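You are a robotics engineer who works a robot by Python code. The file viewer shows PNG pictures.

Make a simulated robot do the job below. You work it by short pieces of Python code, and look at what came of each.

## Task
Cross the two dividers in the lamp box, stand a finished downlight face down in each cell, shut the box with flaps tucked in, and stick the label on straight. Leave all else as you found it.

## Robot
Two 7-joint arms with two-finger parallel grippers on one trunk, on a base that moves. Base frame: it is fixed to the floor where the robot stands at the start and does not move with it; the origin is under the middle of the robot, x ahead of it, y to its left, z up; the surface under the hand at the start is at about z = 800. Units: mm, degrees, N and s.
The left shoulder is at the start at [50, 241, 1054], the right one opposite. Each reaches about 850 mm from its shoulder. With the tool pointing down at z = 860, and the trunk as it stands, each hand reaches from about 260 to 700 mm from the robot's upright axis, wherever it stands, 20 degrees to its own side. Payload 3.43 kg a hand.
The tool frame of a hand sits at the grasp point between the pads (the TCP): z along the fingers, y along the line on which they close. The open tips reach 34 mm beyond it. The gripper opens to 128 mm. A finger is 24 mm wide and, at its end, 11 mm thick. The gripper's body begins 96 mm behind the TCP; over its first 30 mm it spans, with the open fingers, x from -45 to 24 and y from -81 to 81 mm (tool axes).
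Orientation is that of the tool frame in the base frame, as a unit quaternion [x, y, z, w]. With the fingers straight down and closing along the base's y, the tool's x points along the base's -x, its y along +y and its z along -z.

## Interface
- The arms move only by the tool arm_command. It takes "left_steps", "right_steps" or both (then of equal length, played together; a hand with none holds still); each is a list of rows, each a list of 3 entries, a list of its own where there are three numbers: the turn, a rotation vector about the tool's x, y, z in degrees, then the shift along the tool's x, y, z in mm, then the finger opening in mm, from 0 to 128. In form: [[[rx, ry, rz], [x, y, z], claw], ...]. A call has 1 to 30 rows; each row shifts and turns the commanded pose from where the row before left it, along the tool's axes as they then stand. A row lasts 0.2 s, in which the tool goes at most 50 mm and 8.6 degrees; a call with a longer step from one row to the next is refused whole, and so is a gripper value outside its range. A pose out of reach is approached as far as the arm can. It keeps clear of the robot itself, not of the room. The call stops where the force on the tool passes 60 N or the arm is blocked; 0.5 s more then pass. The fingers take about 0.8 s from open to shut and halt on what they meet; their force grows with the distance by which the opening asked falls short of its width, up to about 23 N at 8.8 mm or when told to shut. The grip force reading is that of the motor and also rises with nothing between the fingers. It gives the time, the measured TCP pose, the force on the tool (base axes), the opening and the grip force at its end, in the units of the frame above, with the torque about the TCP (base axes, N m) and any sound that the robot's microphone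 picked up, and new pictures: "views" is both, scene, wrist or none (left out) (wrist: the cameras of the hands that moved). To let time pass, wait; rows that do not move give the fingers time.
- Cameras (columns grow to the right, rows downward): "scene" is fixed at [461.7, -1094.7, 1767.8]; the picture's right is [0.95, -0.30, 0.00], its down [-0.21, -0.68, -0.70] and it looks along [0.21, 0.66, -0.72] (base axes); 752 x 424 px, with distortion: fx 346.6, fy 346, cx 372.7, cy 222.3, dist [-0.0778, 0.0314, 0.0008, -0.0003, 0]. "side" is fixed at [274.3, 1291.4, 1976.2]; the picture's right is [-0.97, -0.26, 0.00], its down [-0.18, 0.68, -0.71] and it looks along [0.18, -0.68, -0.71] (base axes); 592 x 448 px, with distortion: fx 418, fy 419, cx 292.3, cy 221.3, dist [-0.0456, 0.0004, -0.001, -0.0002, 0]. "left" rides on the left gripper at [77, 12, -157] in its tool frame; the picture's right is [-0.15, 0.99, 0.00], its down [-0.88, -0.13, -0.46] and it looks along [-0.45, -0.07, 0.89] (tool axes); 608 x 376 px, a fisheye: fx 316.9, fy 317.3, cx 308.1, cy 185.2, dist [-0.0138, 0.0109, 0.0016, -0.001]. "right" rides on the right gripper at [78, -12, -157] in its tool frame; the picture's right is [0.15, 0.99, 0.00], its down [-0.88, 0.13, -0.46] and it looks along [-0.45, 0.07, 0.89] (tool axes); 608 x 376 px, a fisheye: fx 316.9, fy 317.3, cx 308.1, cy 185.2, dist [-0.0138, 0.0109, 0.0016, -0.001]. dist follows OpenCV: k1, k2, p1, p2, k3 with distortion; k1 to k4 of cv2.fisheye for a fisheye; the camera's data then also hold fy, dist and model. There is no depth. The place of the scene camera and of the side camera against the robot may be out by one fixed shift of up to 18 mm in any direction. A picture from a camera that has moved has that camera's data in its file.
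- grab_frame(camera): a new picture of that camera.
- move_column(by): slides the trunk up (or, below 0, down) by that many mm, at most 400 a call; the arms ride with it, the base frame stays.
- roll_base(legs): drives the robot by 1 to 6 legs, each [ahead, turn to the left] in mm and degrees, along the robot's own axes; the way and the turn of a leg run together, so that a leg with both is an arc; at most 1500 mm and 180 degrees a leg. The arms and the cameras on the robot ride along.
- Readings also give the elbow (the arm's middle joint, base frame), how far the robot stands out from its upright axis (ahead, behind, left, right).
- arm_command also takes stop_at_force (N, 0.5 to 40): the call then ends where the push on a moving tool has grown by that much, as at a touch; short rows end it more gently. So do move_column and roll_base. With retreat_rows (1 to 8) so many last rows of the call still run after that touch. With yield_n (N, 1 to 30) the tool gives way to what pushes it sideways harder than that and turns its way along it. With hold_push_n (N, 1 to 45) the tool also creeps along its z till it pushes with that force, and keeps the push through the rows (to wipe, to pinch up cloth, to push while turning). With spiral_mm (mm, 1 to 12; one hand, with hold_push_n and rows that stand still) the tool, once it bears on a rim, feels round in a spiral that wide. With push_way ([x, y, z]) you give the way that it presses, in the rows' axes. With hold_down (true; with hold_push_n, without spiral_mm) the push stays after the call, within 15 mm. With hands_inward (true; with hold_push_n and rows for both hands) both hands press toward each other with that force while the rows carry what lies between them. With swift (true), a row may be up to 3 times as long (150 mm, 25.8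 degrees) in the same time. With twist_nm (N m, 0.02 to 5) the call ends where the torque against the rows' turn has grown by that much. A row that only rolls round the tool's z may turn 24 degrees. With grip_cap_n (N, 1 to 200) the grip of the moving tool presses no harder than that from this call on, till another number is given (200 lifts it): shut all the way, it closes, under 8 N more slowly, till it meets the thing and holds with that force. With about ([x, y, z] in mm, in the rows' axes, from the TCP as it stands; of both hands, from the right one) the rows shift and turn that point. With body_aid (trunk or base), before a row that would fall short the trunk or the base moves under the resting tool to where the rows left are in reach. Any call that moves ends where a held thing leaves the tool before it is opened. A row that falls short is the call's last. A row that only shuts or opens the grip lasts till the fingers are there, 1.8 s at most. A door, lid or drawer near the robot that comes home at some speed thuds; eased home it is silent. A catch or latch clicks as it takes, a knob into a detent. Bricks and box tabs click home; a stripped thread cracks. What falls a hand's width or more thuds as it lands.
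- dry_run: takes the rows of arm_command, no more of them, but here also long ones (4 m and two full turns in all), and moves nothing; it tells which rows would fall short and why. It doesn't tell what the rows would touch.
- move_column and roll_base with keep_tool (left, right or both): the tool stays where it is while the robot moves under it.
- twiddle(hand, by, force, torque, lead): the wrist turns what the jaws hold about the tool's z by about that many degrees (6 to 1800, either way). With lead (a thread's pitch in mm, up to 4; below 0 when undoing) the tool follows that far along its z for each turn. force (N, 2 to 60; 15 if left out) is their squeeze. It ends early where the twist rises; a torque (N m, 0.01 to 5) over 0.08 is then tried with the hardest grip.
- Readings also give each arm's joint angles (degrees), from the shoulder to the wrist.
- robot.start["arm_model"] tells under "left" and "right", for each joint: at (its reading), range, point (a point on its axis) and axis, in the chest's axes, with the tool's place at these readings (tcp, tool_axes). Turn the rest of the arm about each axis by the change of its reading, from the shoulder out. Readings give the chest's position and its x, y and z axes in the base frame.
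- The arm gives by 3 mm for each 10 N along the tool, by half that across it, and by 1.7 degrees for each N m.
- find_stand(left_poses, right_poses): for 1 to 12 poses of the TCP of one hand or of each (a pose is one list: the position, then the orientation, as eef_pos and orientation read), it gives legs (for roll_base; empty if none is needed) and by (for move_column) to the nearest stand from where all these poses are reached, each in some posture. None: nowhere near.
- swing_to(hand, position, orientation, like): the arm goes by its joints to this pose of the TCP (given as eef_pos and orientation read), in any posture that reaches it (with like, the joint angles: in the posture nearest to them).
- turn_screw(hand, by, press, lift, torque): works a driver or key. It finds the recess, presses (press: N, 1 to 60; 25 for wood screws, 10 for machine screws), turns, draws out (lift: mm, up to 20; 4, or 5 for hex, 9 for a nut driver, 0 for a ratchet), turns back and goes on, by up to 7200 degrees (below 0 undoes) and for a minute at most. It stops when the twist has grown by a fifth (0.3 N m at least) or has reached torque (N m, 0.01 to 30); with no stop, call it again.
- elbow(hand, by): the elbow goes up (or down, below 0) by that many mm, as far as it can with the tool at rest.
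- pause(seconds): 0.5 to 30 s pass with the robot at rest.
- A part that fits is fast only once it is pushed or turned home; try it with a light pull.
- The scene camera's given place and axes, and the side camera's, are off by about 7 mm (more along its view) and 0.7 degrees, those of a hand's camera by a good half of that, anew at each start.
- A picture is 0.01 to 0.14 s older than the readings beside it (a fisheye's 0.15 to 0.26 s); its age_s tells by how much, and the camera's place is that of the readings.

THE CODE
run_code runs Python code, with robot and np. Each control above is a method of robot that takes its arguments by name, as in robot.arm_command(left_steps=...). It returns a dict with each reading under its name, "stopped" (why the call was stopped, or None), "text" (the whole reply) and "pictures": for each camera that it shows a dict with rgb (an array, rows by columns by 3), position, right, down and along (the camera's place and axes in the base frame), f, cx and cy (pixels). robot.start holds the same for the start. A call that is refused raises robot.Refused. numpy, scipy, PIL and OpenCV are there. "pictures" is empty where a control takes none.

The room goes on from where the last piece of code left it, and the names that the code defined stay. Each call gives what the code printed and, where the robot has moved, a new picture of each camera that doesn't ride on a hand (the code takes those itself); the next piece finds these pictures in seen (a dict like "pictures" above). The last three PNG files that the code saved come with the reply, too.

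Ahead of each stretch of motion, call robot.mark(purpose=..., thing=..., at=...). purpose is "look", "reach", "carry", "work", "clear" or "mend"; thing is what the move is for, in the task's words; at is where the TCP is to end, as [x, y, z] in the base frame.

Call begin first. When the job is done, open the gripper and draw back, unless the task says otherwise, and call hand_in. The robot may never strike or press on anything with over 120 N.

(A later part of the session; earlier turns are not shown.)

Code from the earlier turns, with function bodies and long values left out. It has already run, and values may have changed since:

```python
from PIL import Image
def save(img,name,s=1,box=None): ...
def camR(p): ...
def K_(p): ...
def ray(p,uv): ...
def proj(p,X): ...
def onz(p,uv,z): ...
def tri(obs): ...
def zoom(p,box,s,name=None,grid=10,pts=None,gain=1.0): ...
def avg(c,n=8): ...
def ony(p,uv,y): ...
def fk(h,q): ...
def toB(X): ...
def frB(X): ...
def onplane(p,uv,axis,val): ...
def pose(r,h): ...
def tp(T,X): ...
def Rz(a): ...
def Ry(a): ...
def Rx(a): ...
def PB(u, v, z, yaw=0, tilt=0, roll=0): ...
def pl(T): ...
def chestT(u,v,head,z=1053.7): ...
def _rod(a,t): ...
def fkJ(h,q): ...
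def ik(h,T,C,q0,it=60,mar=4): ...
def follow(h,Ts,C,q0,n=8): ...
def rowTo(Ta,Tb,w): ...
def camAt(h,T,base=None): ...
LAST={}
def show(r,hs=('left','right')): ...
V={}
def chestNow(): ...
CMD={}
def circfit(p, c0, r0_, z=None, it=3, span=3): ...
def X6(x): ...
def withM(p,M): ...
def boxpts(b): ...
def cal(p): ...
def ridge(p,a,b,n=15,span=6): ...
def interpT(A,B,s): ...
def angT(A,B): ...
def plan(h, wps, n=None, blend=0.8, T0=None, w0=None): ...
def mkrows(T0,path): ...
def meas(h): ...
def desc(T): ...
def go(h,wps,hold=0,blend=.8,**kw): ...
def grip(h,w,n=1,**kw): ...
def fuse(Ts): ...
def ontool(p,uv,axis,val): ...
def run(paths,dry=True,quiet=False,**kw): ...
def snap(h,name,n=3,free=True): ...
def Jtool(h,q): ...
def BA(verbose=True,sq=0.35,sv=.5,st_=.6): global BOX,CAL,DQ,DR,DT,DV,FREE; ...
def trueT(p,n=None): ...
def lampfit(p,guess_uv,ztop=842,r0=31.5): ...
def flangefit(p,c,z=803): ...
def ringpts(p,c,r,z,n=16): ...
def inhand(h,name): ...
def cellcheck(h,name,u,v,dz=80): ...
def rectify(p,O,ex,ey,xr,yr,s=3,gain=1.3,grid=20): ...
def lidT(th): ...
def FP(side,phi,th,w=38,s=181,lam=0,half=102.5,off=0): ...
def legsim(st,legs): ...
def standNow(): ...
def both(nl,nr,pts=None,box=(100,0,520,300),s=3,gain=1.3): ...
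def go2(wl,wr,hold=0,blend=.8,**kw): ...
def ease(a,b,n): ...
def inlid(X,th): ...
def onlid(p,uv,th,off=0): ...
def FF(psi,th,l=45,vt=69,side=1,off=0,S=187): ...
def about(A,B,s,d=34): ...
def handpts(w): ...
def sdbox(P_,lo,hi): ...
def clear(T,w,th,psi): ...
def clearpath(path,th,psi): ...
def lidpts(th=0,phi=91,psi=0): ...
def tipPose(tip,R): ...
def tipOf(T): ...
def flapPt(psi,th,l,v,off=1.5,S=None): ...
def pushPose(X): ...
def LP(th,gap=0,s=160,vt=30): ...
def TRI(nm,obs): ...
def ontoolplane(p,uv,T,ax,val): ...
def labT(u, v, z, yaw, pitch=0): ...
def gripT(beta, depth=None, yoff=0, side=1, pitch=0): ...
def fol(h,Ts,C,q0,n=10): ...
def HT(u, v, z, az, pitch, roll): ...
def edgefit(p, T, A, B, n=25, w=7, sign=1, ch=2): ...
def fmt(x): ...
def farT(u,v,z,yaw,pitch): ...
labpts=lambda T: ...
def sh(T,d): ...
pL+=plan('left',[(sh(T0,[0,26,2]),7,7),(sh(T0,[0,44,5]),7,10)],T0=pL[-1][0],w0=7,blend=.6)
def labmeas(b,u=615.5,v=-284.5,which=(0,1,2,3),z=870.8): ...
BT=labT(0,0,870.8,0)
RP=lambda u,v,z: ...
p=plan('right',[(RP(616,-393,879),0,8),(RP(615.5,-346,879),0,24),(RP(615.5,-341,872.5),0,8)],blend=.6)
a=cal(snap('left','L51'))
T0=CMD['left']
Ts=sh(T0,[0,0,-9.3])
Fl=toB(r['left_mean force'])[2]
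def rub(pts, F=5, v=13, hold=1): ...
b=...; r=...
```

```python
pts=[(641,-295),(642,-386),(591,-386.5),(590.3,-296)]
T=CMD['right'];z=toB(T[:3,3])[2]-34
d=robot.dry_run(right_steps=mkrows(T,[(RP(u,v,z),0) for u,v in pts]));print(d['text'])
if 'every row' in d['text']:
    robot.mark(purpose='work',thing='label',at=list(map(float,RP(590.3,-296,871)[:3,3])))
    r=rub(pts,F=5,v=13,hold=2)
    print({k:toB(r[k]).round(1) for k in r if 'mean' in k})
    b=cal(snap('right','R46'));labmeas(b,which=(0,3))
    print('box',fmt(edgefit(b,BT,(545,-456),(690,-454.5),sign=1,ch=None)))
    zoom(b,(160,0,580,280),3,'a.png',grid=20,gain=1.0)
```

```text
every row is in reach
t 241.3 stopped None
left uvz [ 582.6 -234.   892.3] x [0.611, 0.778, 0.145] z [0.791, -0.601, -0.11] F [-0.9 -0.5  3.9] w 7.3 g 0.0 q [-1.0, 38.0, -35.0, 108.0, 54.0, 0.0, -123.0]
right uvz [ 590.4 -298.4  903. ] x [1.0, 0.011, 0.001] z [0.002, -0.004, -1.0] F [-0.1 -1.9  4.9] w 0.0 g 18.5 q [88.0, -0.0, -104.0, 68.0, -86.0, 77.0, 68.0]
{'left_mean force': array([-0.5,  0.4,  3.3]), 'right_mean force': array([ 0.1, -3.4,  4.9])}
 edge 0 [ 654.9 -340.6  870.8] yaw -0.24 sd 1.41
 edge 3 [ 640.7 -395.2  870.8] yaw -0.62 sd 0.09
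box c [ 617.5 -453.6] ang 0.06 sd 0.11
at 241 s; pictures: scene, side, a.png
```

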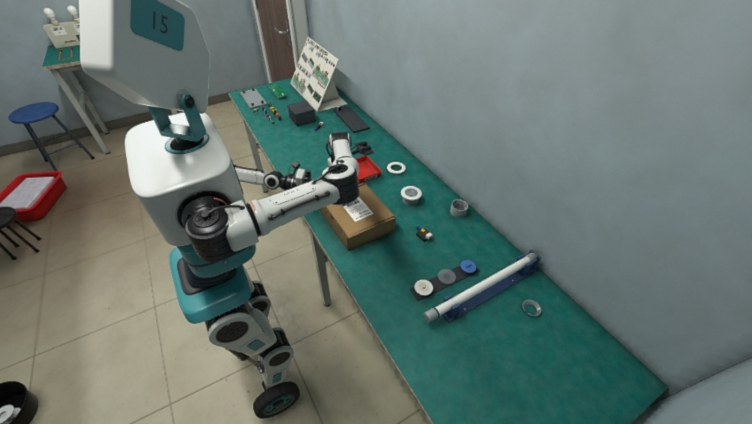

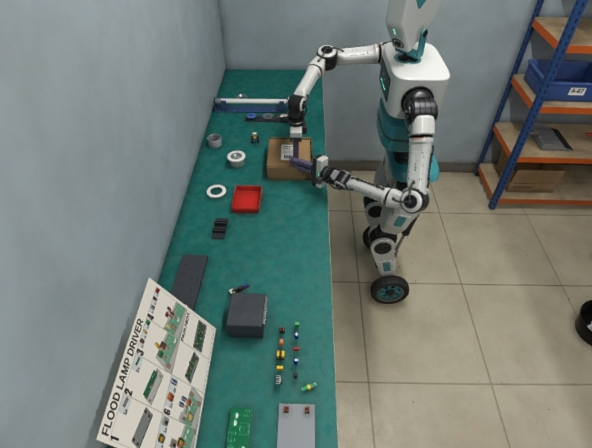

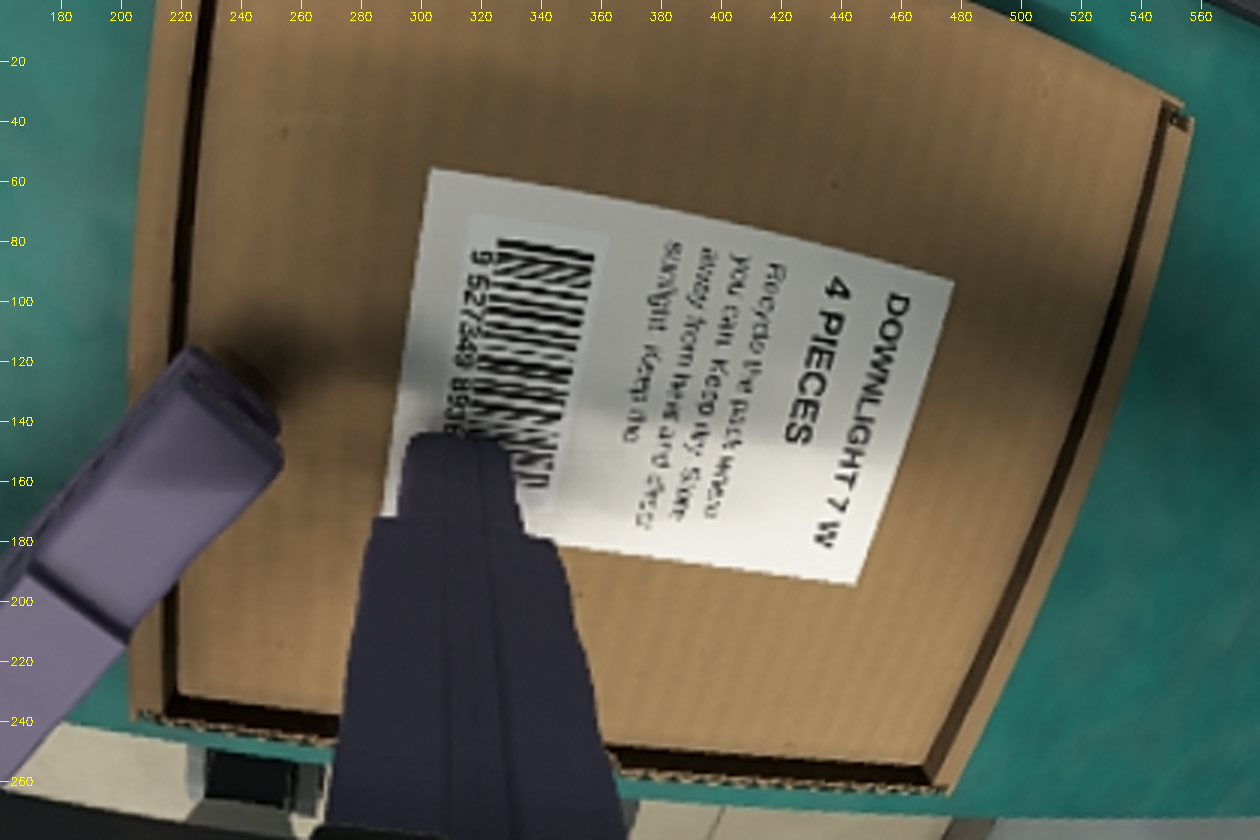

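```python
Tr=CMD['right'];Tl=CMD['left']
wr=[(sh(Tr,[0,-4,25]),0,14),(PB(580,-370,985,180,0),30,32),(PB(555,-440,1025,180,0),80,32)]
wl=[(sh(Tl,[0,4,20]),7,12),(sh(Tl,[-25,70,60]),35,30),(HT(520,-60,985,-25,12,-84),80,32)]
n=max(len(plan('left',wl)),len(plan('right',wr)));pL=plan('left',wl,n=n);pR=plan('right',wr,n=n)
print(clearpath(pL[1:],90,90),clearpath(pR[1:],90,90),min(np.linalg.norm(tp(A,handpts(w1))[:,None]-tp(B,handpts(w2))[None],axis=2).min() for (A,w1),(B,w2) in zip(pL,pR)))
robot.mark(purpose='clear',thing='lamp box',at=list(map(float,pR[-1][0][:3,3])))
r=run({'left':pL+[pL[-1]]*3,'right':pR+[pR[-1]]*3})
if r:
    a=cal(snap('left','L52'));b=cal(snap('right','R47'))
    zoom(b,(0,0,608,376),2,'a.png',grid=20,gain=1.1);zoom(a,(0,0,608,376),2,'b.png',grid=20,gain=1.0)
    save(rectify(b,[0,0,870],[0,-1,0],[1,0,0],(200,480),(490,740),s=4,gain=1.1),'c.png')
```

```text
{'lid': (np.float64(8.0), 0), 'front': (np.float64(41.7), 0), 'side': (np.float64(11.9), 0), 'box': (np.float64(11.0), 0), 'table': (np.float64(27.0), 0)} {'lid': (np.float64(8.8), 0), 'front': (np.float64(53.2), 0), 'side': (np.float64(46.0), 0), 'box': (np.float64(12.3), 0), 'table': (np.float64(81.3), 0)} 21.261407560913817
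t 244.0 stopped None
left uvz [520.3 -59.4 984.5] x [0.443, 0.891, 0.1] z [0.885, -0.417, -0.206] F [-0.5  0.1 -0.2] w 80.3 g 0.0 q [-43.0, 52.0, 15.0, 132.0, 61.0, -7.0, -110.0]
right uvz [ 556.8 -438.2 1024. ] x [1.0, -0.001, -0.008] z [-0.008, 0.003, -1.0] F [-0.2  0.  -0.2] w 80.3 g 0.1 q [102.0, 29.0, -98.0, 98.0, -80.0, 87.0, 69.0]
  cmd uvz [520. -60. 985.] x [0.44, 0.892, 0.102] z [0.887, -0.413, -0.208] 
  cam uvz [519.8 -58.6 983.6] x [0.445, 0.89, 0.101] z [0.885, -0.419, -0.205] M [-0.03, 0.05, 0.01]
  cmd uvz [ 555. -440. 1025.] x [1.0, -0.0, 0.0] z [0.0, 0.0, -1.0] 
  cam uvz [ 553.9 -439.4 1024.1] x [1.0, 0.001, -0.008] z [-0.008, -0.0, -1.0] M [0.02, 0.01, 0.0]
at 244 s; pictures: scene, side, a.png, b.png, c.png
```

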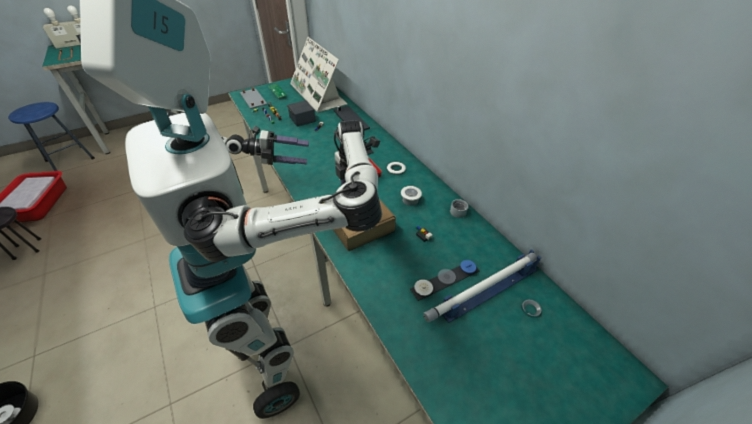

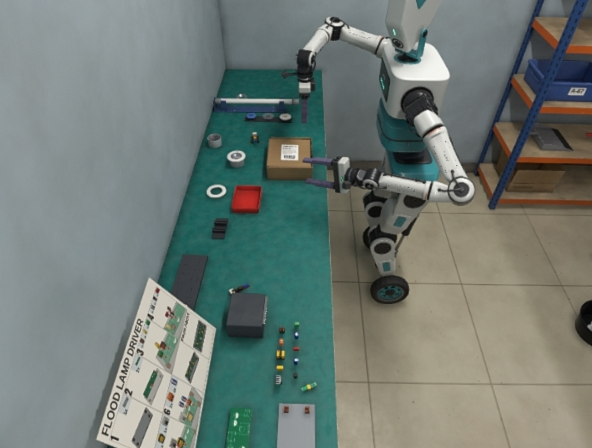

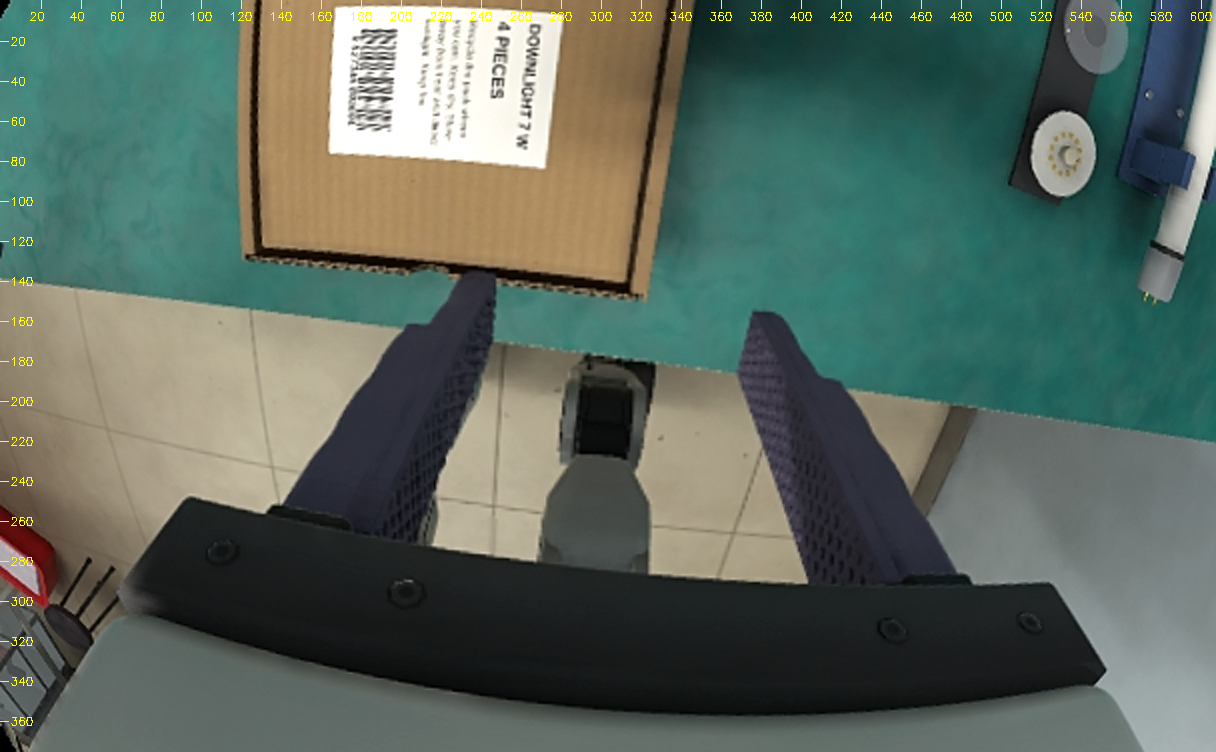

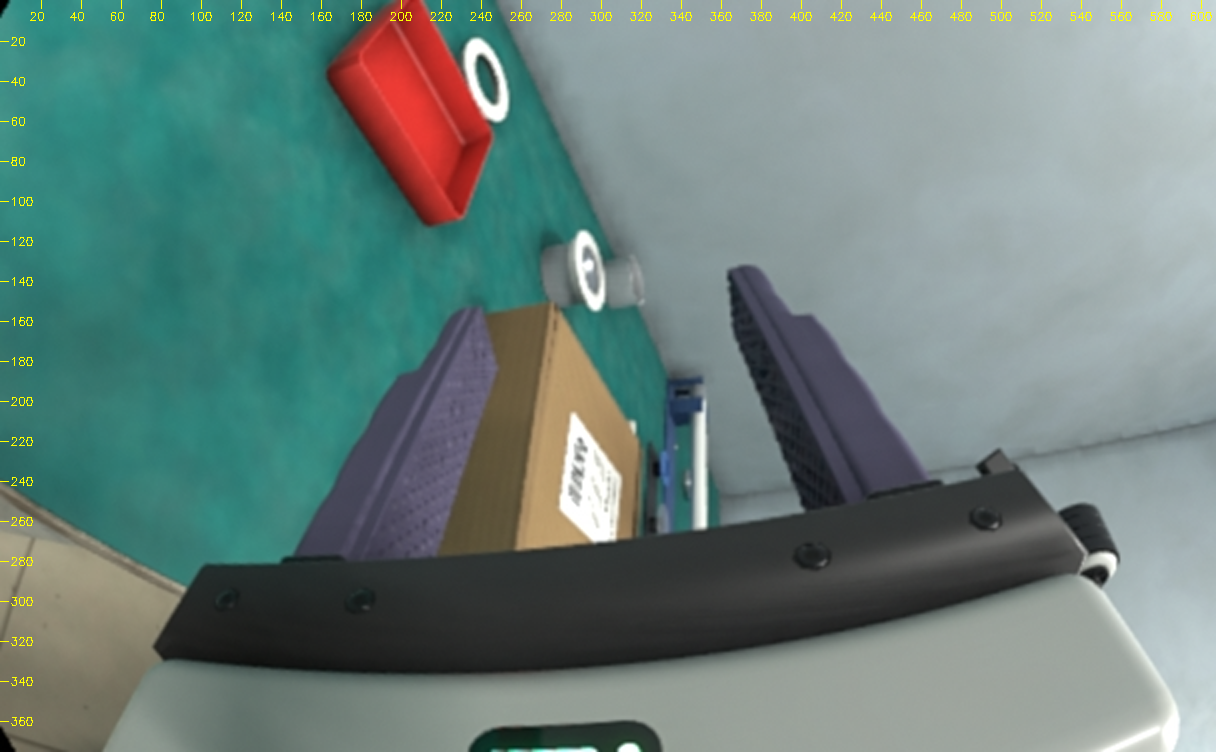

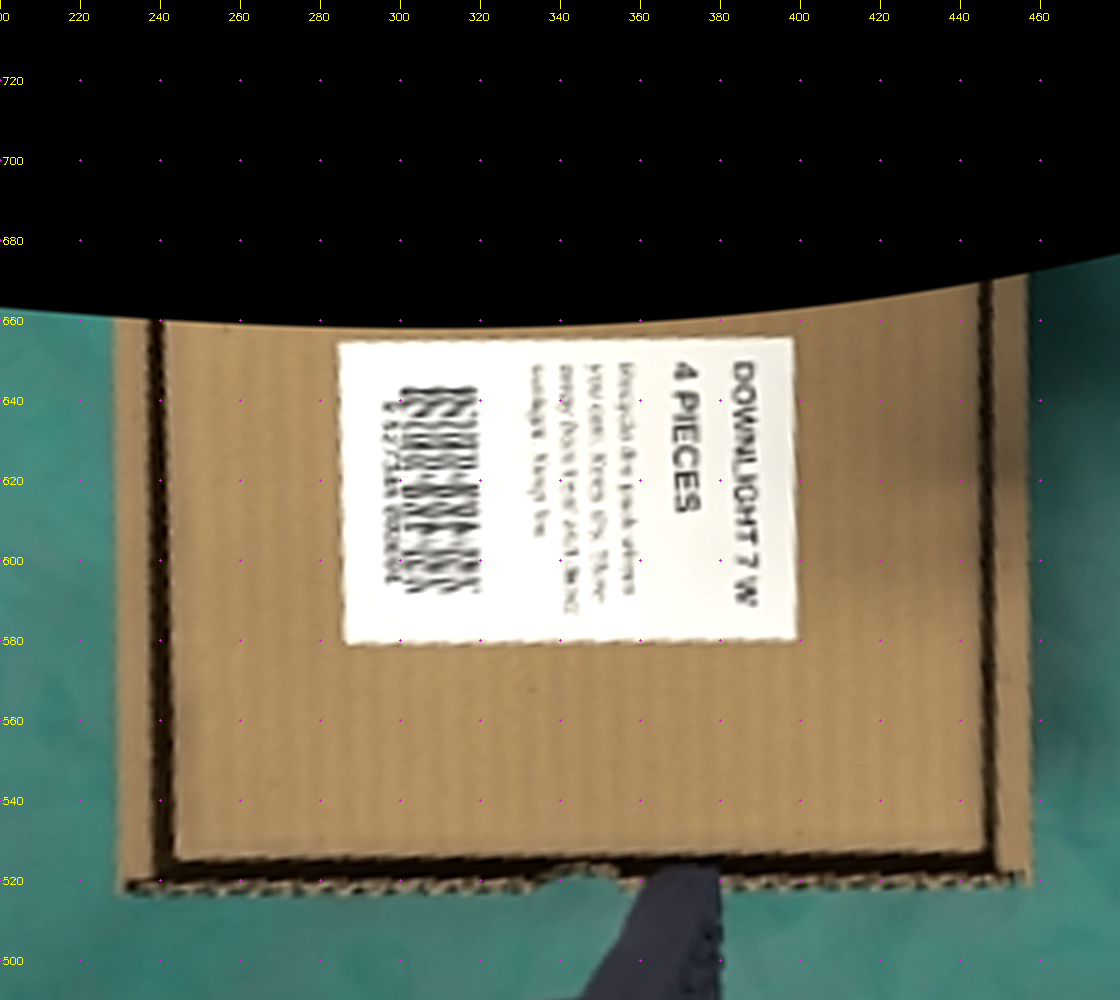

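```python
r=robot.pause(seconds=3);LAST['r']=r
b2=cal(snap('right','R48'))
print('change in box region',np.abs(b2['rgb'][5:150,120:340].astype(float)-b['rgb'][5:150,120:340]).mean().round(2))
L=labT(616.5,-285.5,870,-89.4)
print('label yaw',[round(.6+edgefit(b2,L,A_,B_,sign=s_,w=3)[1],2) for A_,B_,s_ in(((5,-37.8),(108,-37.8),1),((0,-33),(0,33),-1),((113,-33),(113,33),1))])
BT=labT(0,0,870.8,0)
print('box yaw',round(.6+edgefit(b2,BT,(530,-229.6),(650,-228.34),sign=-1,ch=None,w=3)[1],2),round(.6+edgefit(b2,BT,(530,-457.4),(650,-456.14),sign=1,ch=None,w=3)[1],2))
p=snap('side','D10');s=snap('scene','S6')
Image.fromarray(np.hstack([zoom(robot.start['pictures']['side'] if robot.start['pictures'].get('side') else V['D0'],(130,70,350,448),3,grid=0),zoom(p,(130,70,350,448),3,grid=0)])).save('a.png')
Image.fromarray(np.vstack([zoom(V['S0'],(220,60,580,340),2,grid=0),zoom(s,(220,60,580,340),2,grid=0)])).save('b.png')
```

```text
change in box region 3.28
label yaw [np.float64(0.67), np.float64(1.2), np.float64(0.66)]
box yaw 0.48 0.59
at 247 s; pictures: scene, side, a.png, b.png
```

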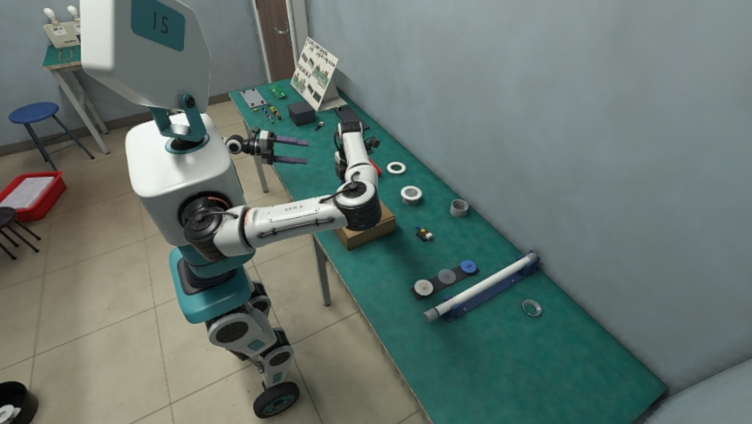

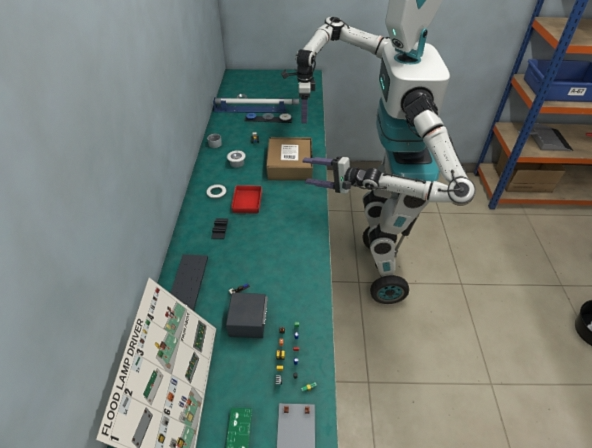

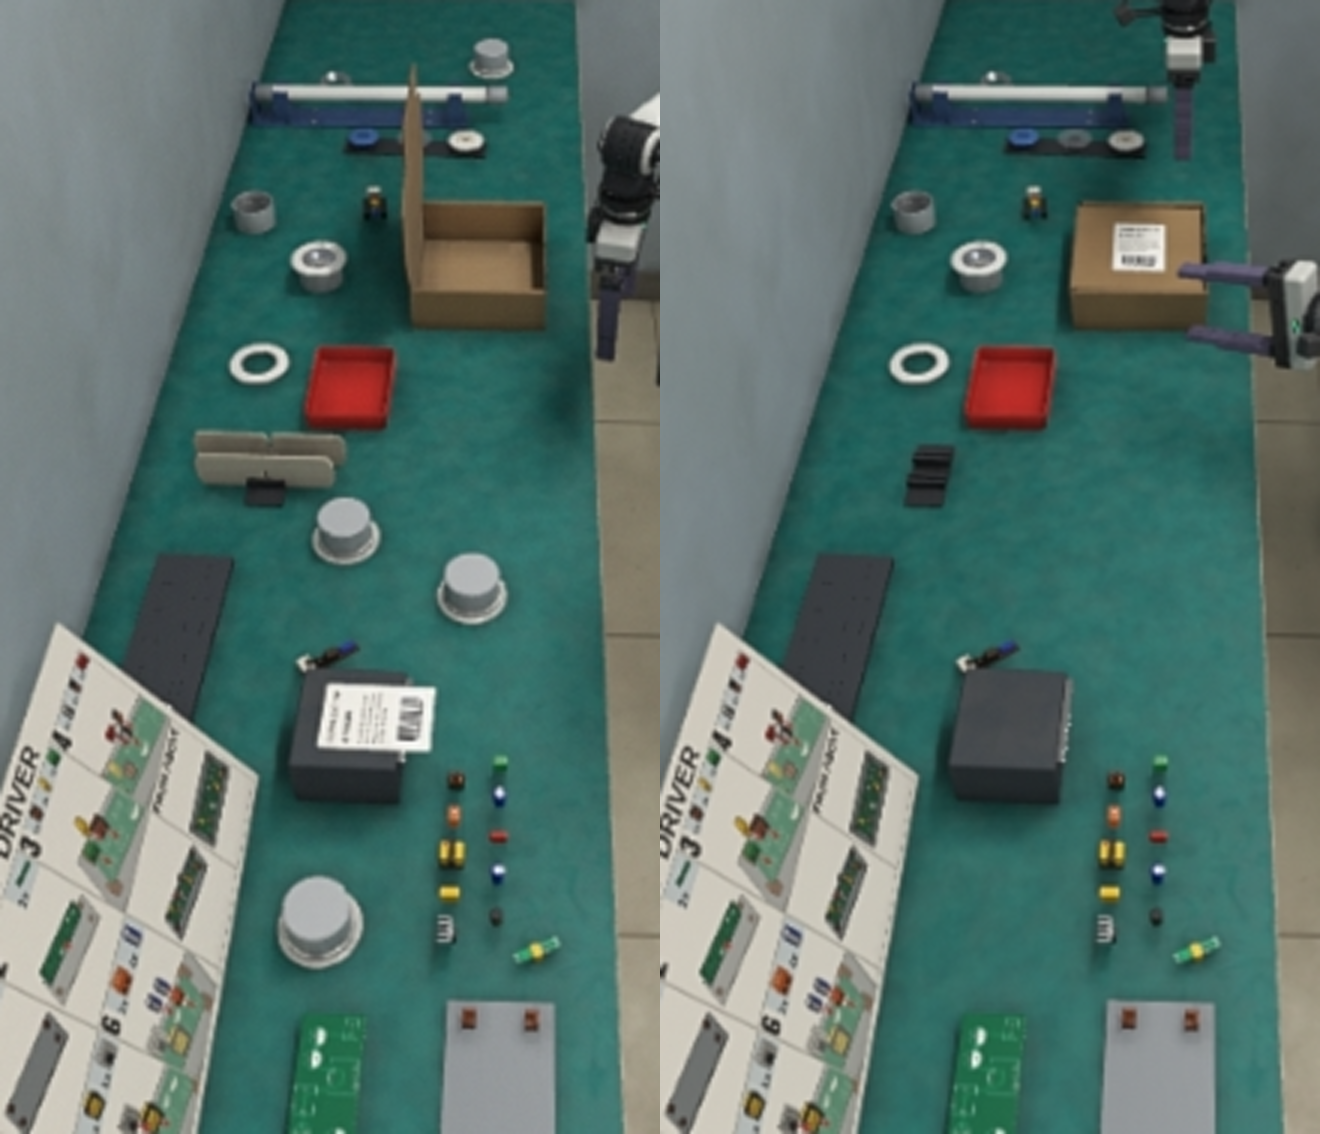

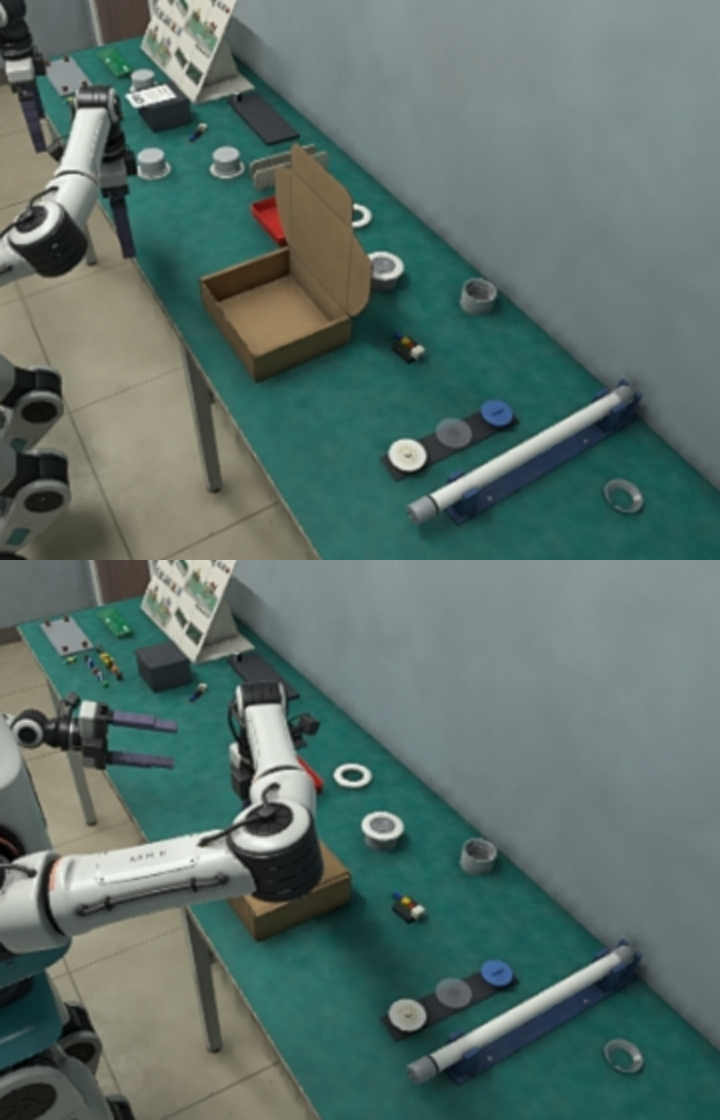

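Request:
hand_in()

```text
Handed in.
```

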